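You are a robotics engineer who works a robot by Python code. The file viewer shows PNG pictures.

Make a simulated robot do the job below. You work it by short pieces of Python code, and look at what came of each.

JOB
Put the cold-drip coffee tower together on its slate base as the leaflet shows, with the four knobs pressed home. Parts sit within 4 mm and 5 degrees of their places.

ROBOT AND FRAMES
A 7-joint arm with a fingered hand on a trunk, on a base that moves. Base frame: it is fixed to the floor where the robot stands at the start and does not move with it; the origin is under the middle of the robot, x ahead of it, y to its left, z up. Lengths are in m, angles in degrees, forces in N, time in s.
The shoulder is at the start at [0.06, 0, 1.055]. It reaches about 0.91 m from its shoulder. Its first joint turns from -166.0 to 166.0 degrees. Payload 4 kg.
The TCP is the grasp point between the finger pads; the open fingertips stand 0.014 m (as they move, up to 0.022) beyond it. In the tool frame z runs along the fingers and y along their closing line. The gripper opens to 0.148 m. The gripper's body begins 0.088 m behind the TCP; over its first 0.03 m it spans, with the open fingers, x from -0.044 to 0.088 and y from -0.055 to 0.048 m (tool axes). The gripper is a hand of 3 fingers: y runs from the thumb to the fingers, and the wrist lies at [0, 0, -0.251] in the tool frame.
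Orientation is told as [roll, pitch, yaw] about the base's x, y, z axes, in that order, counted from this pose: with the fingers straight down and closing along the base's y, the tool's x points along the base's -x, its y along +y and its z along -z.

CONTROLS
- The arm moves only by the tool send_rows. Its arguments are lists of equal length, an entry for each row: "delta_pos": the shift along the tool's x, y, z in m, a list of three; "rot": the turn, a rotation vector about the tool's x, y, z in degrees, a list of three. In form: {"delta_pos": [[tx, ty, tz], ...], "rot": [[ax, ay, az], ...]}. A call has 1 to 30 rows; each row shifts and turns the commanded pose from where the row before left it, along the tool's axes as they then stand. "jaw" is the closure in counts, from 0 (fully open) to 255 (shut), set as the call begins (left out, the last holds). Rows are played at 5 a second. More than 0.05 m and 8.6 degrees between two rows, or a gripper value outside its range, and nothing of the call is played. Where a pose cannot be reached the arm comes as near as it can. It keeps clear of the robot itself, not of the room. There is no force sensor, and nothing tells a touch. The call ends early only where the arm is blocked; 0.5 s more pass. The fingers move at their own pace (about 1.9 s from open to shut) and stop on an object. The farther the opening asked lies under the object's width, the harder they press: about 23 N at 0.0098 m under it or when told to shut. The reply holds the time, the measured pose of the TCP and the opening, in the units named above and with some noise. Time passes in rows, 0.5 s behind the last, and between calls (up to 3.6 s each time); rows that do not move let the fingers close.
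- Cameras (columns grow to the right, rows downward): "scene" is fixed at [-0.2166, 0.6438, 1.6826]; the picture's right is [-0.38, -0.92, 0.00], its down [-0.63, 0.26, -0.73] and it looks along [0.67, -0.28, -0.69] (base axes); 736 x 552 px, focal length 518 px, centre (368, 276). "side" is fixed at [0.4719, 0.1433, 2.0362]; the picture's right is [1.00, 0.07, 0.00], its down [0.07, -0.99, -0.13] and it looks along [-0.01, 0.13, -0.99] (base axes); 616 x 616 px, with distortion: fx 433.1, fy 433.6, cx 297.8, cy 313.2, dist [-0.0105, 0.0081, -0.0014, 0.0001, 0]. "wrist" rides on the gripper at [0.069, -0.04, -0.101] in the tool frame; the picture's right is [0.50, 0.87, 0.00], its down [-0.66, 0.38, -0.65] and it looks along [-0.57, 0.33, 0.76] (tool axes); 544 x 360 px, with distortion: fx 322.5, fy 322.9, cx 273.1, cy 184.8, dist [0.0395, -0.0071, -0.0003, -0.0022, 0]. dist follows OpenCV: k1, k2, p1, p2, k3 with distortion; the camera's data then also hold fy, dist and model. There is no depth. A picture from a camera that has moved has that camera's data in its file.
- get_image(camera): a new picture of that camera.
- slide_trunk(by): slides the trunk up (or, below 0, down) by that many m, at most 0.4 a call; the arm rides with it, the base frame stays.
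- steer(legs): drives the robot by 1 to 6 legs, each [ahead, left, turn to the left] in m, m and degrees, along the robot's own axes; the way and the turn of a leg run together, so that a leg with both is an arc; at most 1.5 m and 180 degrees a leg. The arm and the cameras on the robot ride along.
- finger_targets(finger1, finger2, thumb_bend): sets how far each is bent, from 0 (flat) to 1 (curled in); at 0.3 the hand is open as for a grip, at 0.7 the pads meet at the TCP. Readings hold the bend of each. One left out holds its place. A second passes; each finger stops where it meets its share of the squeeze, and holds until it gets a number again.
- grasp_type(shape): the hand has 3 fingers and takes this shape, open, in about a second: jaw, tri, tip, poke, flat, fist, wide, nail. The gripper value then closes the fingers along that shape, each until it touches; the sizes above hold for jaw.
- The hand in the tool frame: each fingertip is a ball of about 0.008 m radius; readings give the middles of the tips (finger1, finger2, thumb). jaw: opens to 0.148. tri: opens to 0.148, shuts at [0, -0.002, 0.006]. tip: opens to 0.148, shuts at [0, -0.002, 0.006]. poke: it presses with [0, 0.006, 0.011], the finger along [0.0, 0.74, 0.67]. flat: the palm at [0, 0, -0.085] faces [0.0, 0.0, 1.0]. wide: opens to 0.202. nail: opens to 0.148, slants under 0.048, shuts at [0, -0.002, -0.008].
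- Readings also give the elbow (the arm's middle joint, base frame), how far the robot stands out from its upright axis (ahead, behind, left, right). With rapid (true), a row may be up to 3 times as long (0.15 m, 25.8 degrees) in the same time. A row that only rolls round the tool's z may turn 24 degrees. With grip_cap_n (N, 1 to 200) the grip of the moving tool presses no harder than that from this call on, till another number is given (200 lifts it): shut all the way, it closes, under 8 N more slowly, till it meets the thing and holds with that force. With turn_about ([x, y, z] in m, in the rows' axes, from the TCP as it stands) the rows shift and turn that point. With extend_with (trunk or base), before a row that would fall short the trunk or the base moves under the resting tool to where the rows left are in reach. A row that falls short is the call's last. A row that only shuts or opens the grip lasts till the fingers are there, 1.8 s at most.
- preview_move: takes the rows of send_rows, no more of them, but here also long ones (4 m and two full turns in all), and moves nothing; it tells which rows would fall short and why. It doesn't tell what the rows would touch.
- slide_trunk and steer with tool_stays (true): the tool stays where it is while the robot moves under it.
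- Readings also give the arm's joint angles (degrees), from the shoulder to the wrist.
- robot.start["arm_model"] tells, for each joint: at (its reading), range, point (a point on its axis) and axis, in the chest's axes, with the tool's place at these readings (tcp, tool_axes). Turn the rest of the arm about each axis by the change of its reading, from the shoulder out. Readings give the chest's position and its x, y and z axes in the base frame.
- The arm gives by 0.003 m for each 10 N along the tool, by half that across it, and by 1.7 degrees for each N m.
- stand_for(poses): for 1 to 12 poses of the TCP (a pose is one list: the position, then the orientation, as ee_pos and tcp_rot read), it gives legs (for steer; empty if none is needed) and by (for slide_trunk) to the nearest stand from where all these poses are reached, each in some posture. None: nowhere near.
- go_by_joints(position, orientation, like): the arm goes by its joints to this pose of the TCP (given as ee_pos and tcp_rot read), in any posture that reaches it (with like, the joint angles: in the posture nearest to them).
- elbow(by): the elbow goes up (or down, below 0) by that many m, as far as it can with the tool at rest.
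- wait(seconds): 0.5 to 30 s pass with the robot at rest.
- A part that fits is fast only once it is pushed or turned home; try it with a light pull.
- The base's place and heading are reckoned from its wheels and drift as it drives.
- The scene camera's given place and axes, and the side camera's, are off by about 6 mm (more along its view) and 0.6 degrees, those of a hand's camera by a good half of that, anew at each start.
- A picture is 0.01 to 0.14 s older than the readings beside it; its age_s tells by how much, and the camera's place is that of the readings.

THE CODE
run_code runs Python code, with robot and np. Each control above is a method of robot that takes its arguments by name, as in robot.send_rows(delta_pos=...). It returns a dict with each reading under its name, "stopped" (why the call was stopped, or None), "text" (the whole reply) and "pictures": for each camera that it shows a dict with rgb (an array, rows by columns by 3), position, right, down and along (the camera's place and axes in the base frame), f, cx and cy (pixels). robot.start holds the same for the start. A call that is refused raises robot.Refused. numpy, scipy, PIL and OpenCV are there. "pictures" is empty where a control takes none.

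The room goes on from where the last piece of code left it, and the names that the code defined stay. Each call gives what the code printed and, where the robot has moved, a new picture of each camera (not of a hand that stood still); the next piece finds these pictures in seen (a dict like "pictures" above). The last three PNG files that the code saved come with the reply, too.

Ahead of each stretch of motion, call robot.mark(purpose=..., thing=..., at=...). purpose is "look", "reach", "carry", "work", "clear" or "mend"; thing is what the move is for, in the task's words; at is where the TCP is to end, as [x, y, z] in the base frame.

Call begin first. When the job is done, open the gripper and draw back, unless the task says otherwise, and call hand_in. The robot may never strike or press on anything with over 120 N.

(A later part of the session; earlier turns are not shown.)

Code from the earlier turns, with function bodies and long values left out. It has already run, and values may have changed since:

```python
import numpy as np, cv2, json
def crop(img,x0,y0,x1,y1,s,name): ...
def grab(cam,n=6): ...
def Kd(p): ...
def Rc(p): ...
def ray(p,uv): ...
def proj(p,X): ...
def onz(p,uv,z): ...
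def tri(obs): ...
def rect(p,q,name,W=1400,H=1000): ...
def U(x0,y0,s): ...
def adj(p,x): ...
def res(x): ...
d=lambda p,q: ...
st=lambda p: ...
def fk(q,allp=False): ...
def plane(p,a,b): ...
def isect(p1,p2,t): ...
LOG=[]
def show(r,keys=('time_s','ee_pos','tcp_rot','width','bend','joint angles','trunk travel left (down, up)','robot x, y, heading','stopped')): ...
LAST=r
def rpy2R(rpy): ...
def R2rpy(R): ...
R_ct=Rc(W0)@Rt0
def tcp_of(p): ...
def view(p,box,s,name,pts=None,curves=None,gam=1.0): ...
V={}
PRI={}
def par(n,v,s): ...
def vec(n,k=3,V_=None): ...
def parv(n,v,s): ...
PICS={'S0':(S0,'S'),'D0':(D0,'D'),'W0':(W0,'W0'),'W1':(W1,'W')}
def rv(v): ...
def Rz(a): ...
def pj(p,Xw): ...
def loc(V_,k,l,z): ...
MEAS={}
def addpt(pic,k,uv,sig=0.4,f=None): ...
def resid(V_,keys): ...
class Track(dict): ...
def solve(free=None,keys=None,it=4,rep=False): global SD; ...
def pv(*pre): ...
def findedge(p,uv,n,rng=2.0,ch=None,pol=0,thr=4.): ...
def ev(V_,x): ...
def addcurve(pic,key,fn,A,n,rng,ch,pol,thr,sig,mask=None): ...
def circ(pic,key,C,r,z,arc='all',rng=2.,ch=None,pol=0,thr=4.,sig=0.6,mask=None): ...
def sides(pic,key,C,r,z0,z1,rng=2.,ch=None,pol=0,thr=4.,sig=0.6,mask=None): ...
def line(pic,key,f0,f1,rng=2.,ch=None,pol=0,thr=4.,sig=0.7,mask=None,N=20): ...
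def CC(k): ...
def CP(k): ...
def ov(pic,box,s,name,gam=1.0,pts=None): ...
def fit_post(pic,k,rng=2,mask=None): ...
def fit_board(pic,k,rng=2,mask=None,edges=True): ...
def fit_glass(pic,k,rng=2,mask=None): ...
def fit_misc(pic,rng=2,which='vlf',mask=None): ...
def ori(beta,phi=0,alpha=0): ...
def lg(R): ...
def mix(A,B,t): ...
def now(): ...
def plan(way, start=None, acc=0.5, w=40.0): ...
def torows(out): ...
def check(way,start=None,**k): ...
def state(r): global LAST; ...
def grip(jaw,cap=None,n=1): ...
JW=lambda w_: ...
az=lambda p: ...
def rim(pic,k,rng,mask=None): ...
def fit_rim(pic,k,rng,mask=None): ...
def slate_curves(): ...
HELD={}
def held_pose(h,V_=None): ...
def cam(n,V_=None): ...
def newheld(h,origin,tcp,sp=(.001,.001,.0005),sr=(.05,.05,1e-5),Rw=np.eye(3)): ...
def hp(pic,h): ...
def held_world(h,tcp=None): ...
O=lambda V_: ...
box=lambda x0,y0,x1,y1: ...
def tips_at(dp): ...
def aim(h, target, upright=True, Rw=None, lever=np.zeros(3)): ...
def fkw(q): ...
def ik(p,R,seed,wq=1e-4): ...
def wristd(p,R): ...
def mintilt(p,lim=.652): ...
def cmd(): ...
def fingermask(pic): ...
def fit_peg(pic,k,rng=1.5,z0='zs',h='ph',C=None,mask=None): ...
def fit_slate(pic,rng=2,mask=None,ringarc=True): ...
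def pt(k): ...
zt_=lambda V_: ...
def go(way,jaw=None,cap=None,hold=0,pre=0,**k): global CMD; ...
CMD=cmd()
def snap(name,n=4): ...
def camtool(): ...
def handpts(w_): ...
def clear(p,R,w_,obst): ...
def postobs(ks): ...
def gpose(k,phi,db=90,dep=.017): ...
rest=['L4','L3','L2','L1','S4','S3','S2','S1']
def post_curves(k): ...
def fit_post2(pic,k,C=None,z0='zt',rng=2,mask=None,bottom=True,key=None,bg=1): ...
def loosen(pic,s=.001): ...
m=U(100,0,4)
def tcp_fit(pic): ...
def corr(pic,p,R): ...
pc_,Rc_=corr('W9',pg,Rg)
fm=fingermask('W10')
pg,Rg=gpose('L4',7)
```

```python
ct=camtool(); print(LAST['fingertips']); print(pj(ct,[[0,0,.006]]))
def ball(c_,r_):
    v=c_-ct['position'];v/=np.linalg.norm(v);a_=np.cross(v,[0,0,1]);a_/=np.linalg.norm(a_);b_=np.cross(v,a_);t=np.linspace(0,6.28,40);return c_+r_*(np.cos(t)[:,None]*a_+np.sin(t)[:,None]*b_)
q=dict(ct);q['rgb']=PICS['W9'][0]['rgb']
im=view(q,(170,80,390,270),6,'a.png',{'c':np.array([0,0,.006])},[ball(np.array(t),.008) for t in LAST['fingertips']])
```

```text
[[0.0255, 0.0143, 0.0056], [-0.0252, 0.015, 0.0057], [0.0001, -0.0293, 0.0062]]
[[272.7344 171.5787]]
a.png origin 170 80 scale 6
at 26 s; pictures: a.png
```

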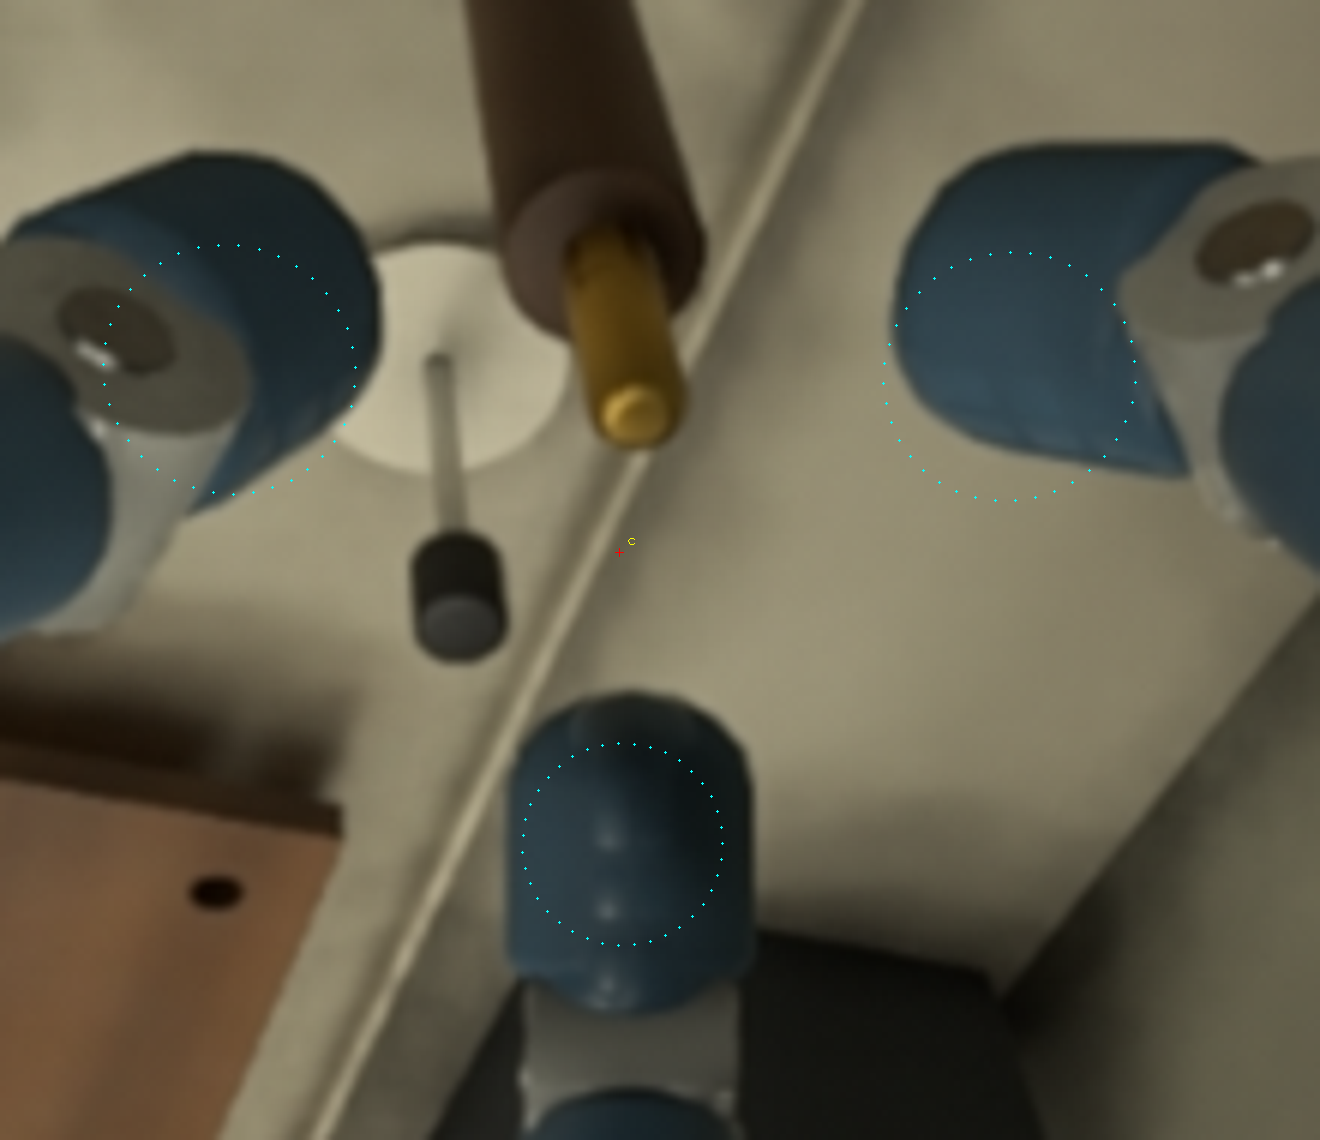

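```python
d2=np.array([-.866,.5,0]); m=U(100,20,3.5)
v=ray(ct,m(612,668)); t_=(.0275-ct['position']@d2)/(v@d2); print('pad spot',ct['position']+v*t_)
PICS['S10']=(grab('scene',4),'S');PICS['D10']=(grab('side',4),'D')
par('wb_r',.045,.01); par('wb_z',-.2507,.0003)
def sphere(pic,key,Cf,r,rng=3,mask=None):
    p=cam(pic); v=Cf(V)-p['position']; dist=np.linalg.norm(v); v/=dist; a_=np.cross(v,[1,0,0]);a_/=np.linalg.norm(a_);b_=np.cross(v,a_); t=np.linspace(0,2*np.pi,40,endpoint=False)
    sn=ev(V,r)/dist; A=(np.cos(t)[:,None]*a_+np.sin(t)[:,None]*b_)*np.sqrt(1-sn*sn)-v*sn
    fn=lambda V_,A:Cf(V_)+ev(V_,r)*A; n=pj(p,fn(V,A))-pj(p,Cf(V)); n/=np.linalg.norm(n,axis=1)[:,None]
    return addcurve(pic,key,fn,A,n,rng,[.5,.5,0],1,10,.5,mask)
pf,Rf=tcp_fit('W10'); parv('wb',pf-Rf[:,2]*.2507,.01)
for rr in (4,3,1.5):
    for pic in ('S10','D10'): sphere(pic,'wb',lambda V_:vec('wb',3,V_),'wb_r',rr)
    solve(free=['wb'],keys=[k for k in MEAS if k[2]=='wb'],it=3,rep=True)
print(vec('wb')-(pf-Rf[:,2]*.2507),V['wb_r'])
ov('S10',(120,160,200,290),8,'a.png');ov('D10',(330,65,410,175),8,'b.png')
```

```text
pad spot [-0.0234  0.0146  0.0104]
{'S10': 0.43, 'D10': 0.14}
{'S10': 0.12, 'D10': 0.16}
{'S10': 0.1, 'D10': 0.14}
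[ 0.001   0.0013 -0.0047] 0.03734753191240612
a.png origin 120 160 scale 8
b.png origin 330 65 scale 8
at 26 s; pictures: a.png, b.png
```

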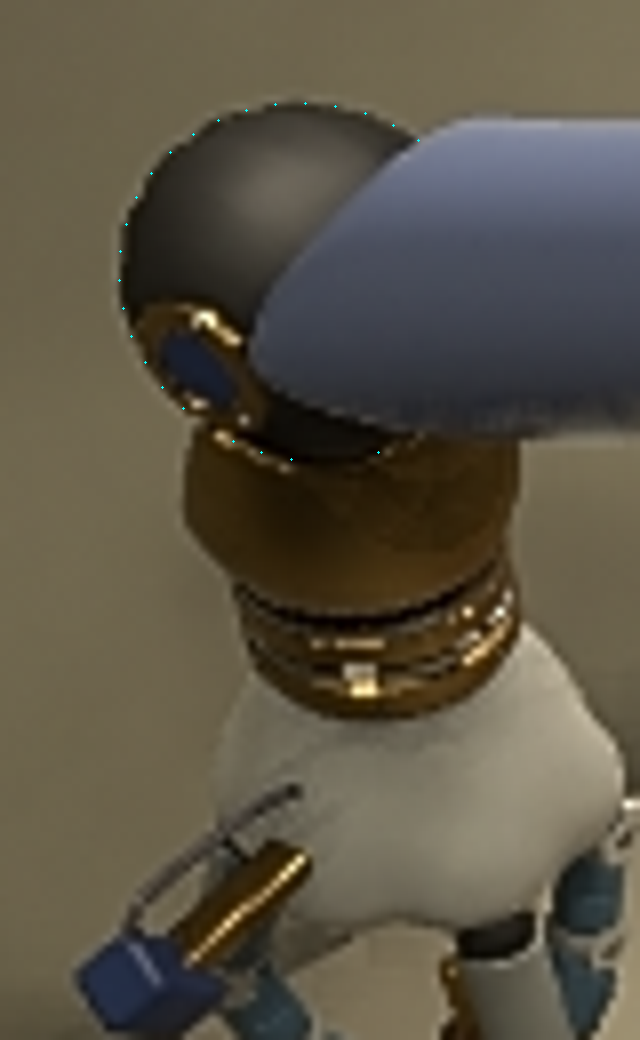

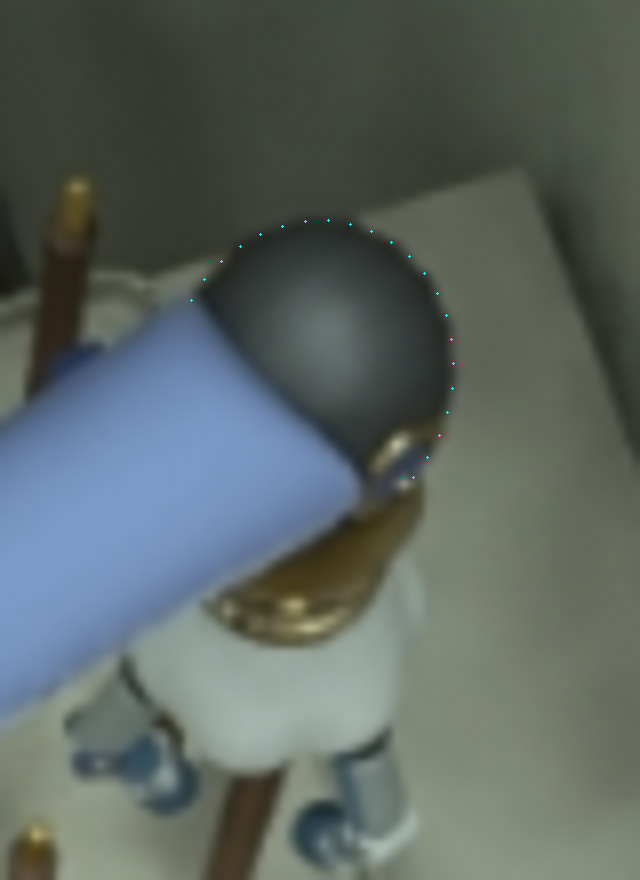

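```python
for i in range(3): PRI['cW%d'%i]=(0,.005); PRI['cS%d'%i]=(0,.009); PRI['cD%d'%i]=(0,.009)
def wristfn(pic):
    p,R=tcp_of(PICS[pic][0]); w_=p-R[:,2]*.2507
    if pic=='W0': return lambda V_:rv(np.array([0,0,V_['od2']]))@w_+[V_['od0'],V_['od1'],0]
    return lambda V_:w_+vec('n'+pic,3,V_)
for k in [k for k in MEAS if k[2]=='wb']:
    pic,f,n,q,sg=MEAS[k]; A=(f(V)-vec('wb'))/V['wb_r']; wf=wristfn('W10'); MEAS[k]=(pic,(lambda A,wf:lambda V_:wf(V_)+V_['wb_r']*A)(A,wf),n,q,sg)
for n in V:
    if n in('zt','zb','zs','sm_z0','sm_z1','big_z0','big_z1','va_z0','va_z1','lid_z','fd_z'): V[n]+=.0047; PRI[n]=(V[n],.02)
V['cS2']+=.0047;V['cD2']+=.0047; dz=R_ct@np.array([0,0,-.0047])
for i in range(3): V['cW%d'%i]+=dz[i]
HELD['car']['p'][2]-=.0047
solve(it=3,rep=True)
for rr in (2,1.5):
    for pic in ('S0','D0'): sphere(pic,'wb',wristfn('W0'),'wb_r',rr)
    solve(it=2,rep=True)
pv('cW','cS','cD','z','L4','P_','nW10','nW9','nW8','nW7','nW5','nW2','hcar')
ct=camtool(); print(ct['position'])
pg,Rg=gpose('L4',7); print(tcp_fit('W10')[0]-pg,tcp_fit('W10')[0]-CMD[0])
q=dict(ct);q['rgb']=PICS['W9'][0]['rgb']
im=view(q,(170,80,390,270),6,'a.png',{'c':np.array([0,0,.006])},[ball(np.array(t),.008) for t in LAST['fingertips']])
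```

```text
{'S0': 0.11, 'D0': 0.14, 'W0': 0.21, 'W1': 0.13, 'W2': 0.15, 'W4@car': 0.16, 'W6': 0.19, 'W7': 0.27, 'W4': 0.13, 'W5': 0.19, 'W8': 0.17, 'W9': 0.13, 'W10': 0.15, 'S10': 0.17, 'D10': 0.13}
{'S0': 0.11, 'D0': 0.15, 'W0': 0.21, 'W1': 0.13, 'W2': 0.15, 'W4@car': 0.18, 'W6': 0.19, 'W7': 0.27, 'W4': 0.14, 'W5': 0.19, 'W8': 0.17, 'W9': 0.13, 'W10': 0.14, 'S10': 0.17, 'D10': 0.13}
{'S0': 0.11, 'D0': 0.15, 'W0': 0.21, 'W1': 0.13, 'W2': 0.15, 'W4@car': 0.18, 'W6': 0.19, 'W7': 0.27, 'W4': 0.14, 'W5': 0.18, 'W8': 0.17, 'W9': 0.13, 'W10': 0.15, 'S10': 0.17, 'D10': 0.14}
cW 0=-0.0012(0.3) 1=-0.0007(0.4) 2=-0.0049(0.3) 3=-0.0023(0.6) 4=-0.0041(0.8) 5=0.0050(0.8)
cS 0=-0.0139(1.0) 1=-0.0013(1.1) 2=0.0110(0.7) 3=-0.0034(0.6) 4=0.0011(0.8) 5=-0.0016(1.0)
cD 0=-0.0028(0.9) 1=-0.0035(0.9) 2=0.0081(0.9) 3=-0.0010(0.7) 4=0.0023(0.8) 5=0.0044(0.9)
z t=0.8248(0.6) b=0.8573(0.5) s=0.8446(0.5)
L4 _0=0.5996(0.6) _1=0.7081(0.5)
P_ 0=0.5999(0.5) 1=-0.1335(0.5) 2=0.6159(1.3)
nW10 =0.0006(0.5) 0=-0.0001(0.6) 1=-0.0002(0.5) 2=-0.0001(0.3) 3=-0.0009(0.5) 4=0.0001(0.5) 5=-0.0003(0.6)
nW9 0=-0.0003(0.6) 1=-0.0005(0.5) 2=-0.0008(0.4) 3=-0.0000(0.5) 4=-0.0002(0.5) 5=0.0004(0.5)
nW8 0=-0.0001(0.5) 1=0.0006(0.5) 2=-0.0002(0.4) 3=-0.0001(0.6) 4=0.0001(0.6) 5=0.0009(0.5)
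nW7 0=-0.0004(0.5) 1=0.0012(0.5) 2=-0.0010(0.4) 3=-0.0001(0.6) 4=-0.0005(0.6) 5=0.0003(0.6)
nW5 0=-0.0001(0.5) 1=-0.0004(0.5) 2=0.0001(0.4) 3=0.0002(0.5) 4=0.0004(0.5) 5=0.0000(0.6)
nW2 0=0.0007(0.6) 1=-0.0004(0.6) 2=-0.0014(0.4) 3=0.0001(0.5) 4=-0.0004(0.5) 5=-0.0002(0.6)
hcar _0=0.0005(0.3) _1=0.0024(0.3) _2=-0.0003(0.4) _3=-0.0032(1.2) _4=0.0085(1.4) _5=0.0000(0.0)
[ 0.0722 -0.0421 -0.1046]
[-0.0003  0.0015 -0.0031] [-0.0015 -0.0004 -0.0008]
a.png origin 170 80 scale 6
at 26 s; pictures: a.png
```

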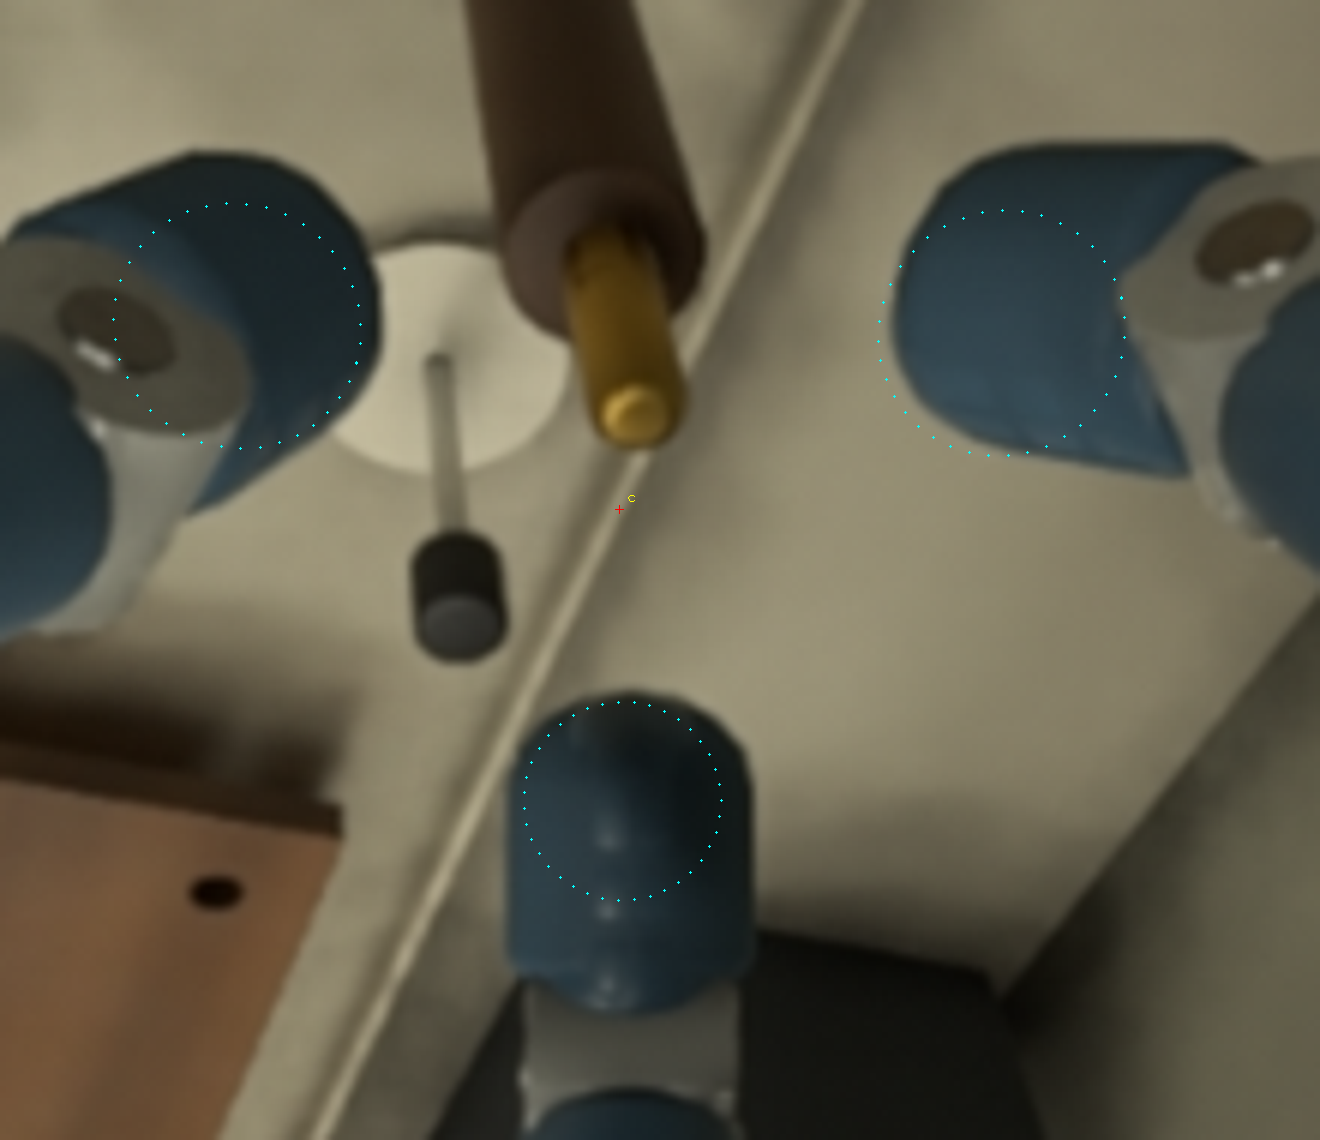

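```python
dd=np.array([R.T@(np.array(r_['ee_pos'])-p) for r_,p,R in LOG]); print((dd*1000).round(1)); print(dd.mean(0)*1000,dd.std(0)*1000)
dw=np.array([(np.array(r_['ee_pos'])-p) for r_,p,R in LOG]); print(dw.mean(0)*1000,dw.std(0)*1000)
```

```text
[[ 1.8 -0.7 -0.6]
 [ 1.7 -2.1 -0.9]
 [ 1.7 -2.  -0.9]
 [ 0.6  0.3  0.2]
 [-0.5 -0.5  0.5]
 [-0.9 -1.1 -0.3]
 [ 0.1  1.2  0.5]
 [-0.7  1.3 -0.1]
 [ 0.2  3.   0.1]
 [-0.4  0.8 -0.6]]
[ 0.3623  0.019  -0.2232] [1.0173 1.5253 0.5121]
[ 0.9098 -0.6627  0.2658] [0.8671 1.2084 0.5053]
at 26 s; pictures: none, as the robot has not moved
```

```python
FC=np.array([.0005,.0008,.006])
def gpose(k,phi,db=90,dep=.018):
    g_=np.r_[CC(k)(V),V['zt']+V[k[0]+'h']-dep]; a_=az(g_); R=ori(a_+db,phi,a_); return g_-R@FC,R
pg,Rg=gpose('L4',7,dep=.020); pc_,Rc_=corr('W10',pg,Rg); print((pc_-CMD[0])*1000)
go([(pc_,Rc_,0,.05)],jaw=JW(.030))
grip(255,10)
snap('W11'); loosen('W11')
def fit_held_post(pic,h,k,rng,mask=None):
    n=hp(pic,h); fm=fingermask(pic); mk=fm if mask is None else (lambda uv:fm(uv)&mask(uv))
    top=k[0]+'h'; tip=lambda V_:V_[top]+V_['th']
    sides(n,'s',O,'pr',.012,top,rng,ch=[-.5,.3,.7],pol=1,thr=3,mask=mk,sig=.5)
    circ(n,'b',O,'pr',0,'near',rng,ch=[0,.1,.9],pol=1,thr=3,mask=mk,sig=.4)
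    circ(n,'w',O,'pr',top,'near',rng,ch=[.4,.3,.3],pol=-1,thr=2,sig=.6)
    sides(n,'ts',O,'ttr',lambda V_:V_[top]+.003,lambda V_:tip(V_)-.002,rng,ch=[0,0,1],pol=1,thr=3,sig=.5)
    circ(n,'tt',O,'ttr',lambda V_:tip(V_)-.001,'far',rng,ch=[0,0,1],pol=1,thr=3,sig=.5)
    return n
def held_curves(k):
    t=np.linspace(0,6.28,24);h_=V[k[0]+'h']
    return [np.c_[r_*np.cos(t),r_*np.sin(t),np.full(24,z)] for r_,z in ((V['pr'],0),(V['pr'],h_),(V['ttr'],h_+V['th']))]
newheld('L4',np.r_[CC('L4')(V),V['zt']],tcp_fit('W11'),sp=(.0015,.0015,.001))
im=view(cam(hp('W11','L4')),(150,20,400,300),4,'a.png',None,held_curves('L4'))
```

```text
[-0.2999 -2.179  -0.0052]
t 26.2 tcp [0.5972 0.707  0.9446] rpy [  6.06   3.56 -75.77] read- [ 2.3 -0.3  0.2] w 0.0319 bend [0.62, 0.62, 0.61] q [-21.5, 67.8, 1.4, 38.0, -1.3, 67.1, 30.3] trunk 0.001  
  rows 1 err mm [-2.7  -0.37 -0.16] deg [ 0.06  0.02 -0.05] prev [0.1 0.1 0.2]
t 27.5 tcp [0.5971 0.7069 0.9442] rpy [  6.02   3.52 -75.78] read- [ 2.3 -0.3  0.3] w 0.0141 bend [0.67, 0.66, 0.66] q [-21.6, 67.9, 1.4, 37.9, -1.3, 67.2, 30.3] trunk 0.001  
  tips [[0.0121, 0.0069, 0.0069], [-0.0128, 0.0069, 0.0055], [-0.0001, -0.0133, 0.0053]]
a.png origin 150 20 scale 4
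at 28 s; pictures: scene, wrist, side, a.png
```

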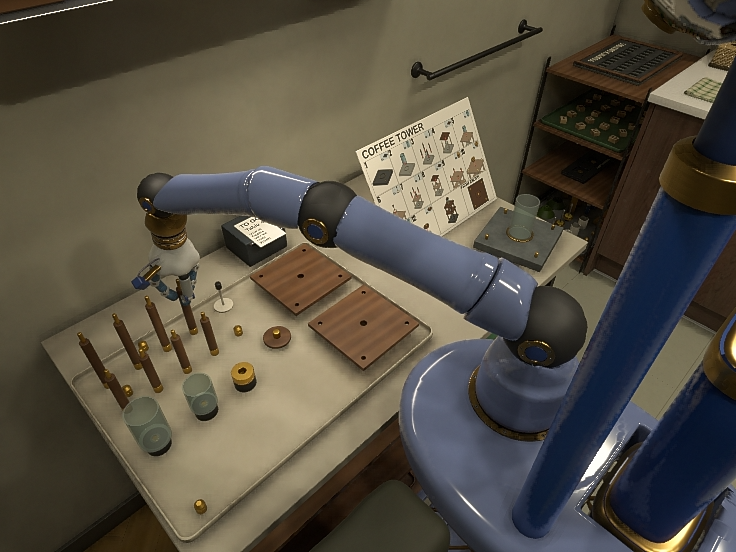

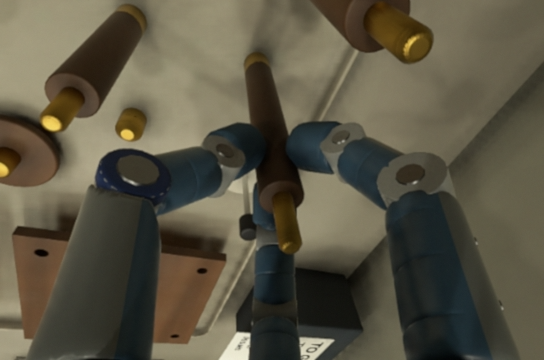

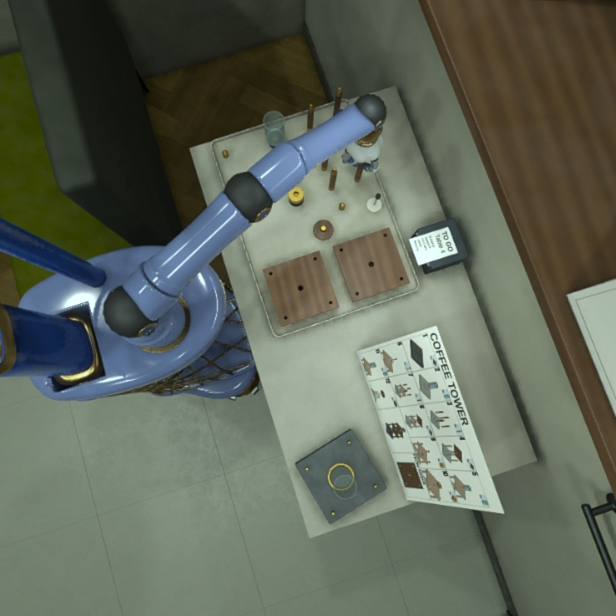

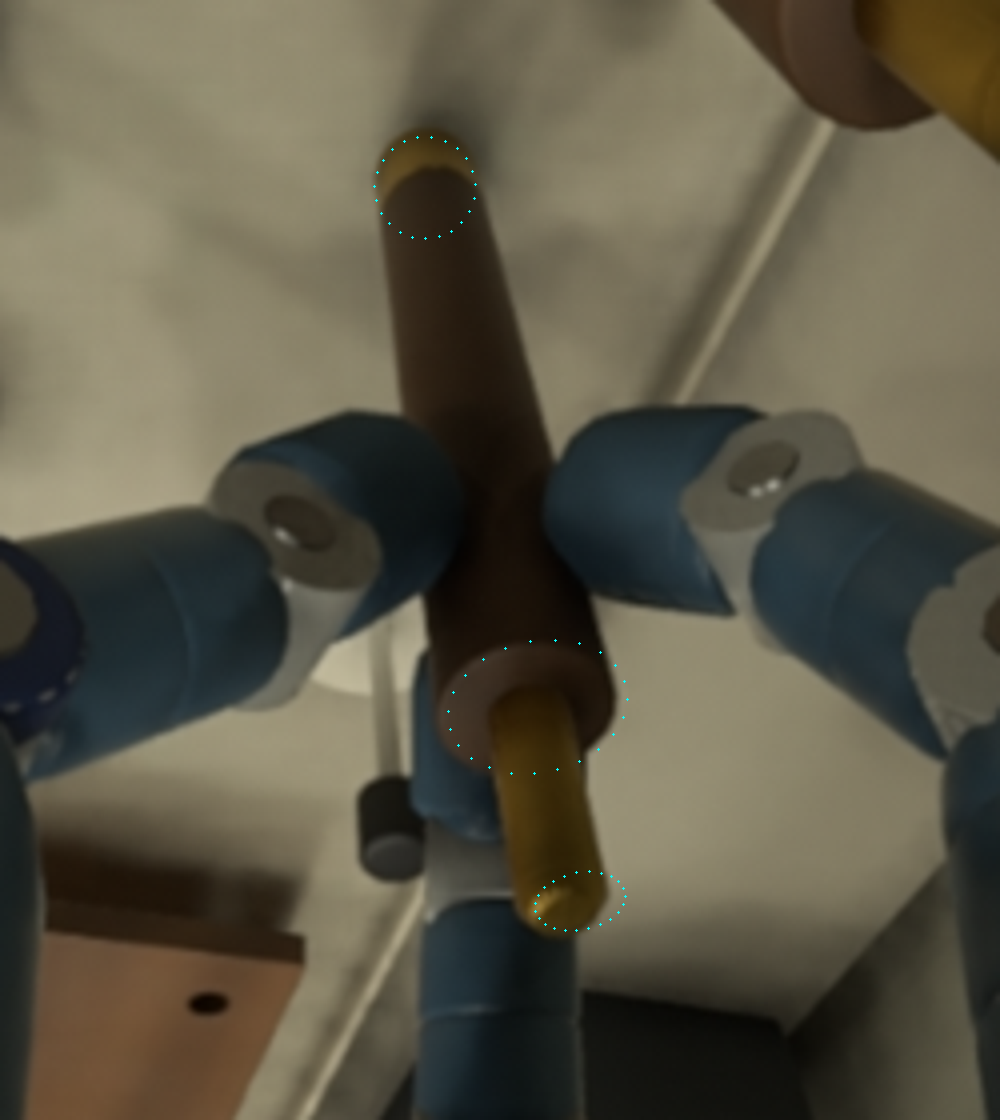

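```python
def solve_local(pics,free,it=3): solve(free=free,keys=[k for k in MEAS if k[0] in pics],it=it,rep=False)
for rr in (6,3,1.5): n=fit_held_post('W11','L4','L4',rr); solve_local([n],['hL4_'])
pv('hL4_')
def place_pose(h,target,dyaw):
    # tool pose that puts the held thing upright at target, hand turned by dyaw about the vertical from the present commanded pose
    po,Ro=held_pose(h); R=Rz(dyaw)@CMD[1]; z_=R@Ro[:,2]; ax=np.cross(z_,[0,0,1]); s_=np.linalg.norm(ax)
    R=rv(ax/max(s_,1e-9)*np.arcsin(s_))@R; return np.array(target)-R@po,R
def half(Ra,Rb,t=.5): return Ra@rv(t*lg(Ra.T@Rb))
p0,R0=CMD; tg=np.r_[CP('Pd')(V)[:2],V['zs']+V['ph']+.035]; ph_,Rh=place_pose('L4',tg,az(tg)-az(p0)); print(ph_,wristd(ph_,Rh),wristd(ph_+[0,0,.07],Rh))
way=[(p0+[0,0,.10],R0,.06,.15),([.53,.25,1.10],half(R0,Rh),.2,.24),([ph_[0]-.01,ph_[1]+.01,1.10],Rh,.05,.24),(ph_,Rh,0,.12)]
robot.mark(purpose='carry',thing='long post',at=(ph_-[0,0,.047]).round(4).tolist())
go(way)
snap('W12'); loosen('W12')
im=view(cam('W12'),(120,0,420,260),4,'a.png',{k:pt(k)(V)[0] for k in ('Ca','Cb','Cc','Cd')},slate_curves())
im=view(cam(hp('W12','L4')),(150,20,400,300),4,'b.png',None,held_curves('L4'))
```

```text
hL4_ 0=-0.0006(0.2) 1=-0.0004(0.1) 2=0.0002(0.3) 3=0.0152(1.0) 4=0.0018(1.3) 5=-0.0000(0.0)
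[ 0.5834 -0.2235  1.0104] 0.638629249984697 0.6537987222333373
t 33.4 tcp [ 0.5828 -0.2229  1.0099] rpy [   5.67    2.63 -164.08] read- [ 1.7 -1.1 -1.8] w 0.0146 bend [0.67, 0.67, 0.66] q [56.5, 61.1, -26.8, 43.8, 24.2, 72.7, 21.0] trunk 0.001  
  rows 27 err mm [-0.65  0.64 -0.56] deg [0.23 0.09 0.23] prev [-0.2 -0.1 -0.3]
a.png origin 120 0 scale 4
b.png origin 150 20 scale 4
at 33 s; pictures: scene, wrist, side, a.png, b.png
```

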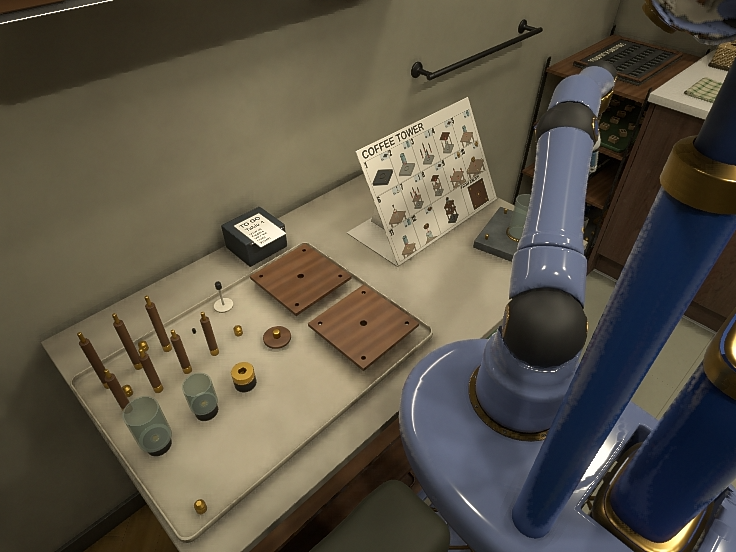

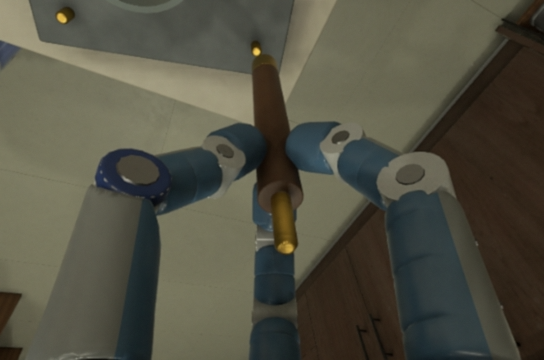

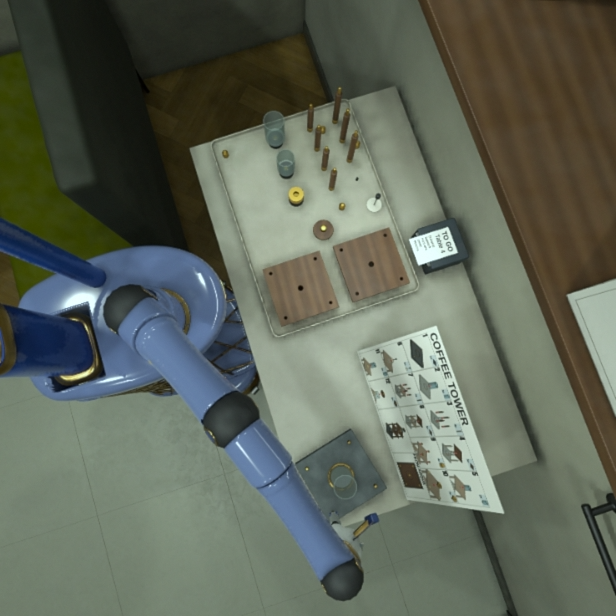

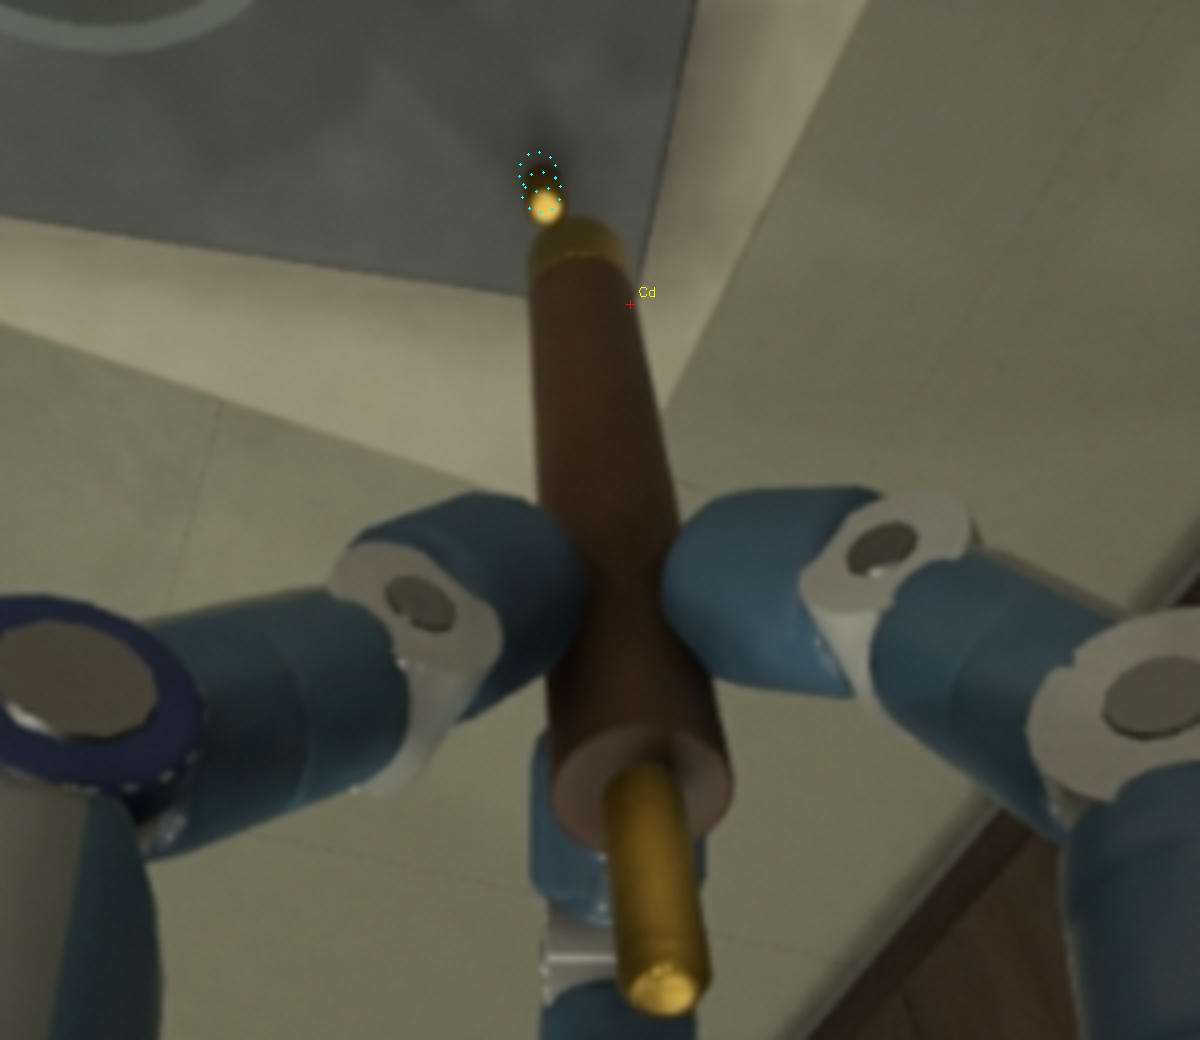

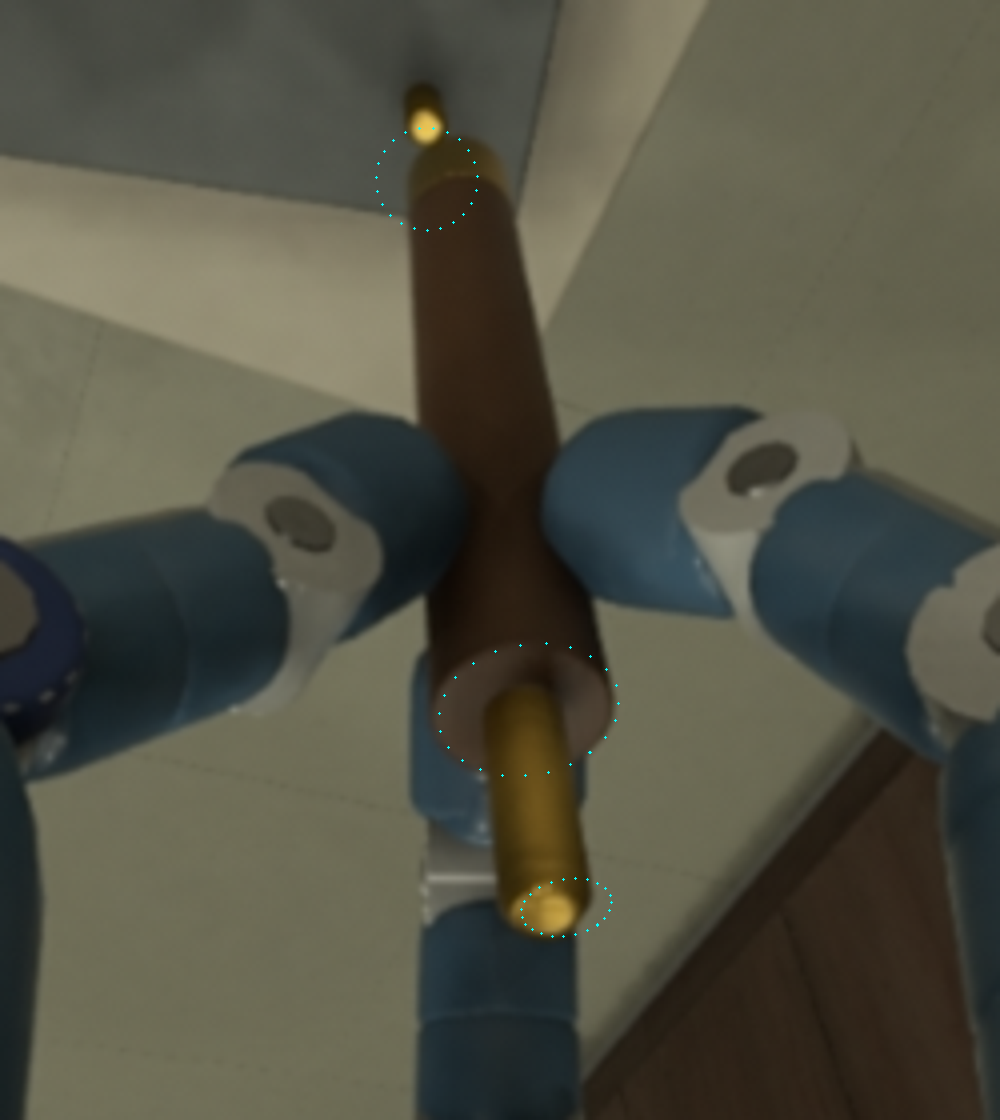

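```python
cnt=[0]
def rebase(h,sp=(.001,.001,.001),sr=(.05,.05,1e-5)):
    cnt[0]+=1; h2='%s.%d'%(h.split('.')[0],cnt[0]); po,Ro=held_pose(h); HELD[h2]={'p':po,'R':Ro,'g':HELD[h]['g']}; parv('h'+h2+'_',np.zeros(6),list(sp)+list(sr)); return h2
def measure_post(pic,h,k,rngs=(10,6,3,1.5,1.5)):
    h2=rebase(h)
    for rr in rngs:
        n=fit_held_post(pic,h2,k,rr)
        if rr>3:
            for key in ('b','w','tt'): MEAS.pop((n,'e',key),None)
        solve_local([n],['h'+h2+'_'])
    x=vec('h'+h2+'_',6); po,Ro=held_pose(h2)
    print(h2,'shift mm',(x[:3]*1000).round(2),'turn',np.degrees(x[3:5]).round(2),'angle to tool',np.degrees(np.arccos(-Ro[2,2])).round(2)); return h2,n
def notpost(n,k,marg=4):
    p=cam(n); P_=np.vstack([pj(p,c_) for c_ in held_curves(k)[:2]]); hull=cv2.convexHull(P_.astype(np.float32))
    return lambda uv:np.array([cv2.pointPolygonTest(hull,(float(u),float(v)),True)<-marg for u,v in uv])
H,n=measure_post('W12','L4','L4')
fm=fingermask('W12'); npm=notpost(n,'L4',2); mk=lambda uv:fm(uv)&npm(uv)
for rr in (3,2,1.5):
    fit_slate('W12',rr,mk,ringarc=False)
    for k in 'dc': fit_peg('W12',k,rr,mask=mk)
    solve(it=2)
pv('cW','z','P_','hs','ph','cham','tr','nW12')
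pw,Rw=held_world(H,tcp_fit('W12')); print(pw,Rw[:,2],CP('Pd')(V),tcp_fit('W12')[0]-CMD[0])
ov('W12',(30,0,330,110),5,'a.png'); ov(n,(200,30,350,270),5,'b.png')
```

```text
L4.1 shift mm [-0.73  0.95 -1.12] turn [ 0.71 -3.  ] angle to tool 3.91
cW 0=-0.0013(0.3) 1=-0.0007(0.3) 2=-0.0051(0.3) 3=-0.0023(0.6) 4=-0.0040(0.8) 5=0.0049(0.8)
z t=0.8248(0.5) b=0.8573(0.5) s=0.8447(0.5)
P_ 0=0.5998(0.4) 1=-0.1339(0.4) 2=0.6156(1.1)
hs =0.0659(0.1)
ph =0.0117(0.5)
cham =-0.0006(0.5)
tr =0.0037(0.0)
nW12 =-0.0009(0.4) 0=0.0005(0.6) 1=0.0014(0.6) 2=-0.0011(0.4) 3=0.0002(0.6) 4=-0.0000(0.6) 5=0.0001(0.6)
[ 0.5863 -0.2279  0.8888] [-0.0124  0.0476  0.9988] [ 0.584  -0.2258  0.8564] [-0.0002  0.002  -0.0016]
a.png origin 30 0 scale 5
b.png origin 200 30 scale 5
at 33 s; pictures: a.png, b.png
```

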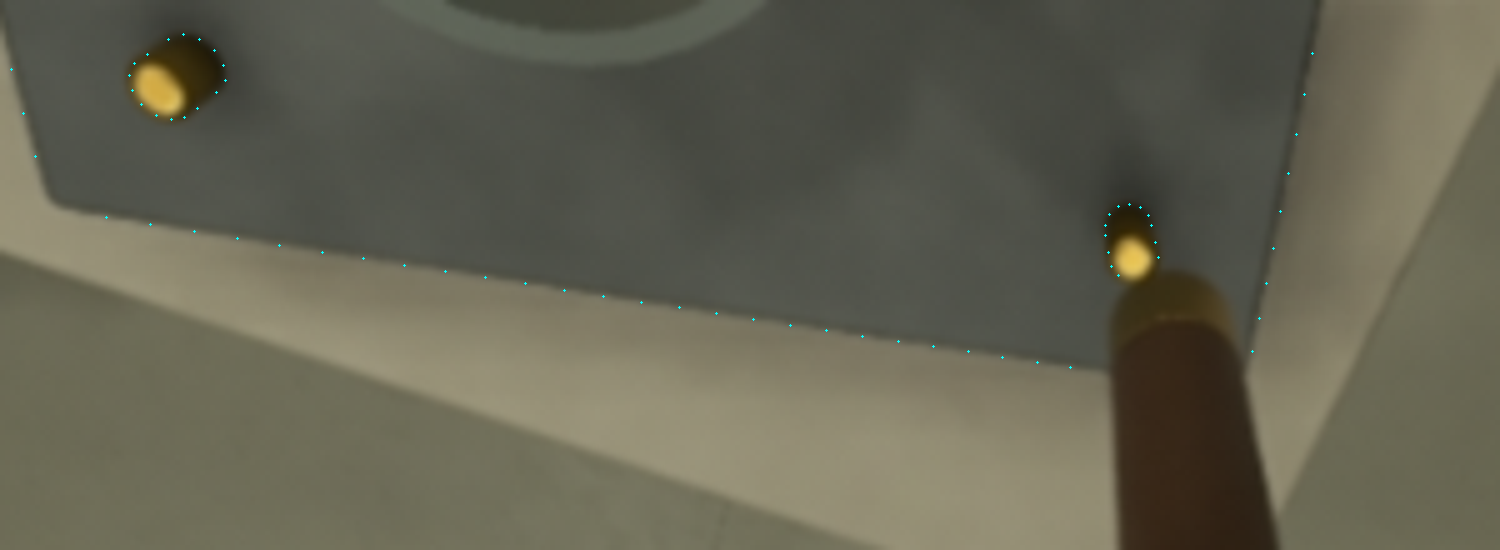

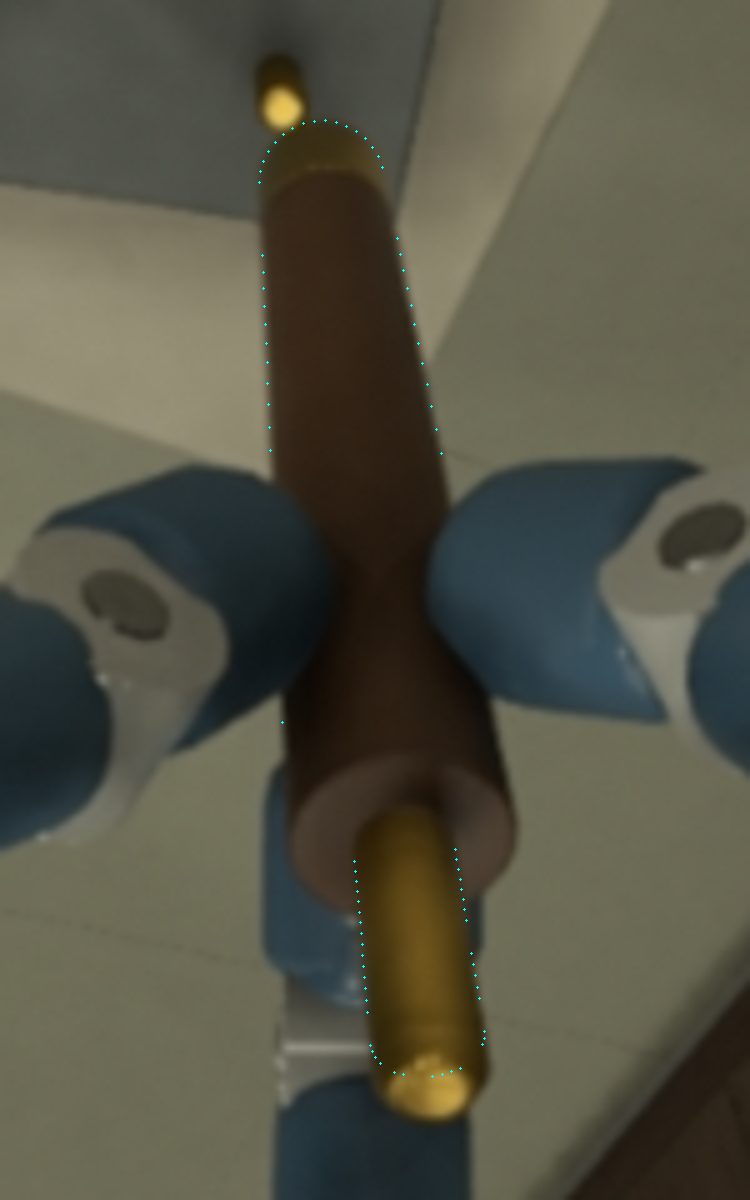

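```python
def fit_held_post(pic,h,k,rng,mask=None):
    n=hp(pic,h); fm=fingermask(pic); mk=fm if mask is None else (lambda uv:fm(uv)&mask(uv))
    top=k[0]+'h'; tip=lambda V_:V_[top]+V_['th']; r2=min(rng,5)
    sides(n,'s',O,'pr',.012,lambda V_:V_[top]-.03,rng,ch=[-.5,.3,.7],pol=1,thr=3,mask=mk,sig=.5)
    circ(n,'b',O,'pr',0,'near',min(rng,6),ch=[0,.1,.9],pol=1,thr=3,mask=mk,sig=.4)
    circ(n,'w',O,'pr',top,'near',r2,ch=[.3,.3,.4],pol=-1,thr=1.5,sig=.6)
    sides(n,'ts',O,'ttr',lambda V_:V_[top]+.008,lambda V_:tip(V_)-.003,r2,ch=[-.5,0,1],pol=1,thr=3,sig=.6)
    circ(n,'tt',O,'ttr',lambda V_:tip(V_)-.001,'far',r2,ch=[-.3,0,1],pol=1,thr=3,sig=.8)
    return n
def measure_post(pic,h,k,rngs=(10,6,3,1.5,1.5)):
    h2=rebase(h)
    for rr in rngs:
        n=fit_held_post(pic,h2,k,rr); solve_local([n],['h'+h2+'_'])
    x=vec('h'+h2+'_',6); po,Ro=held_pose(h2)
    print(h2,'shift mm',(x[:3]*1000).round(2),'turn',np.degrees(x[3:5]).round(2),'angle to tool',np.degrees(np.arccos(-Ro[2,2])).round(2),'grasp pt',((po+Ro@HELD[h2]['g'])*1000).round(1)); return h2,n
for k in [k for k in MEAS if '@L4' in k[0]]: del MEAS[k]
H0,n0=measure_post('W11','L4','L4'); H,n=measure_post('W12',H0,'L4')
pw,Rw=held_world(H,tcp_fit('W12')); print(pw,Rw[:,2],CP('Pd')(V)); print(held_world(H0,tcp_fit('W11')),CC('L4')(V))
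ov(n0,(200,30,350,270),5,'a.png'); ov(n,(200,30,350,270),5,'b.png')
```

```text
L4.2 shift mm [-0.43  0.23  0.68] turn [-0.04 -0.13] angle to tool 6.42 grasp pt [-0.  -1.   5.1]
L4.3 shift mm [-0.07  0.35  1.04] turn [ 1.23 -2.33] angle to tool 3.87 grasp pt [ 0.4 -0.9  4.1]
[ 0.5868 -0.2271  0.8915] [-0.0211  0.0371  0.9991] [ 0.584  -0.2258  0.8564]
(array([0.5985, 0.7095, 0.8257]), array([[ 1.    ,  0.    ,  0.0006],
       [-0.    ,  0.9999, -0.0152],
       [-0.0006,  0.0152,  0.9999]])) [0.5997 0.708 ]
a.png origin 200 30 scale 5
b.png origin 200 30 scale 5
at 33 s; pictures: a.png, b.png
```

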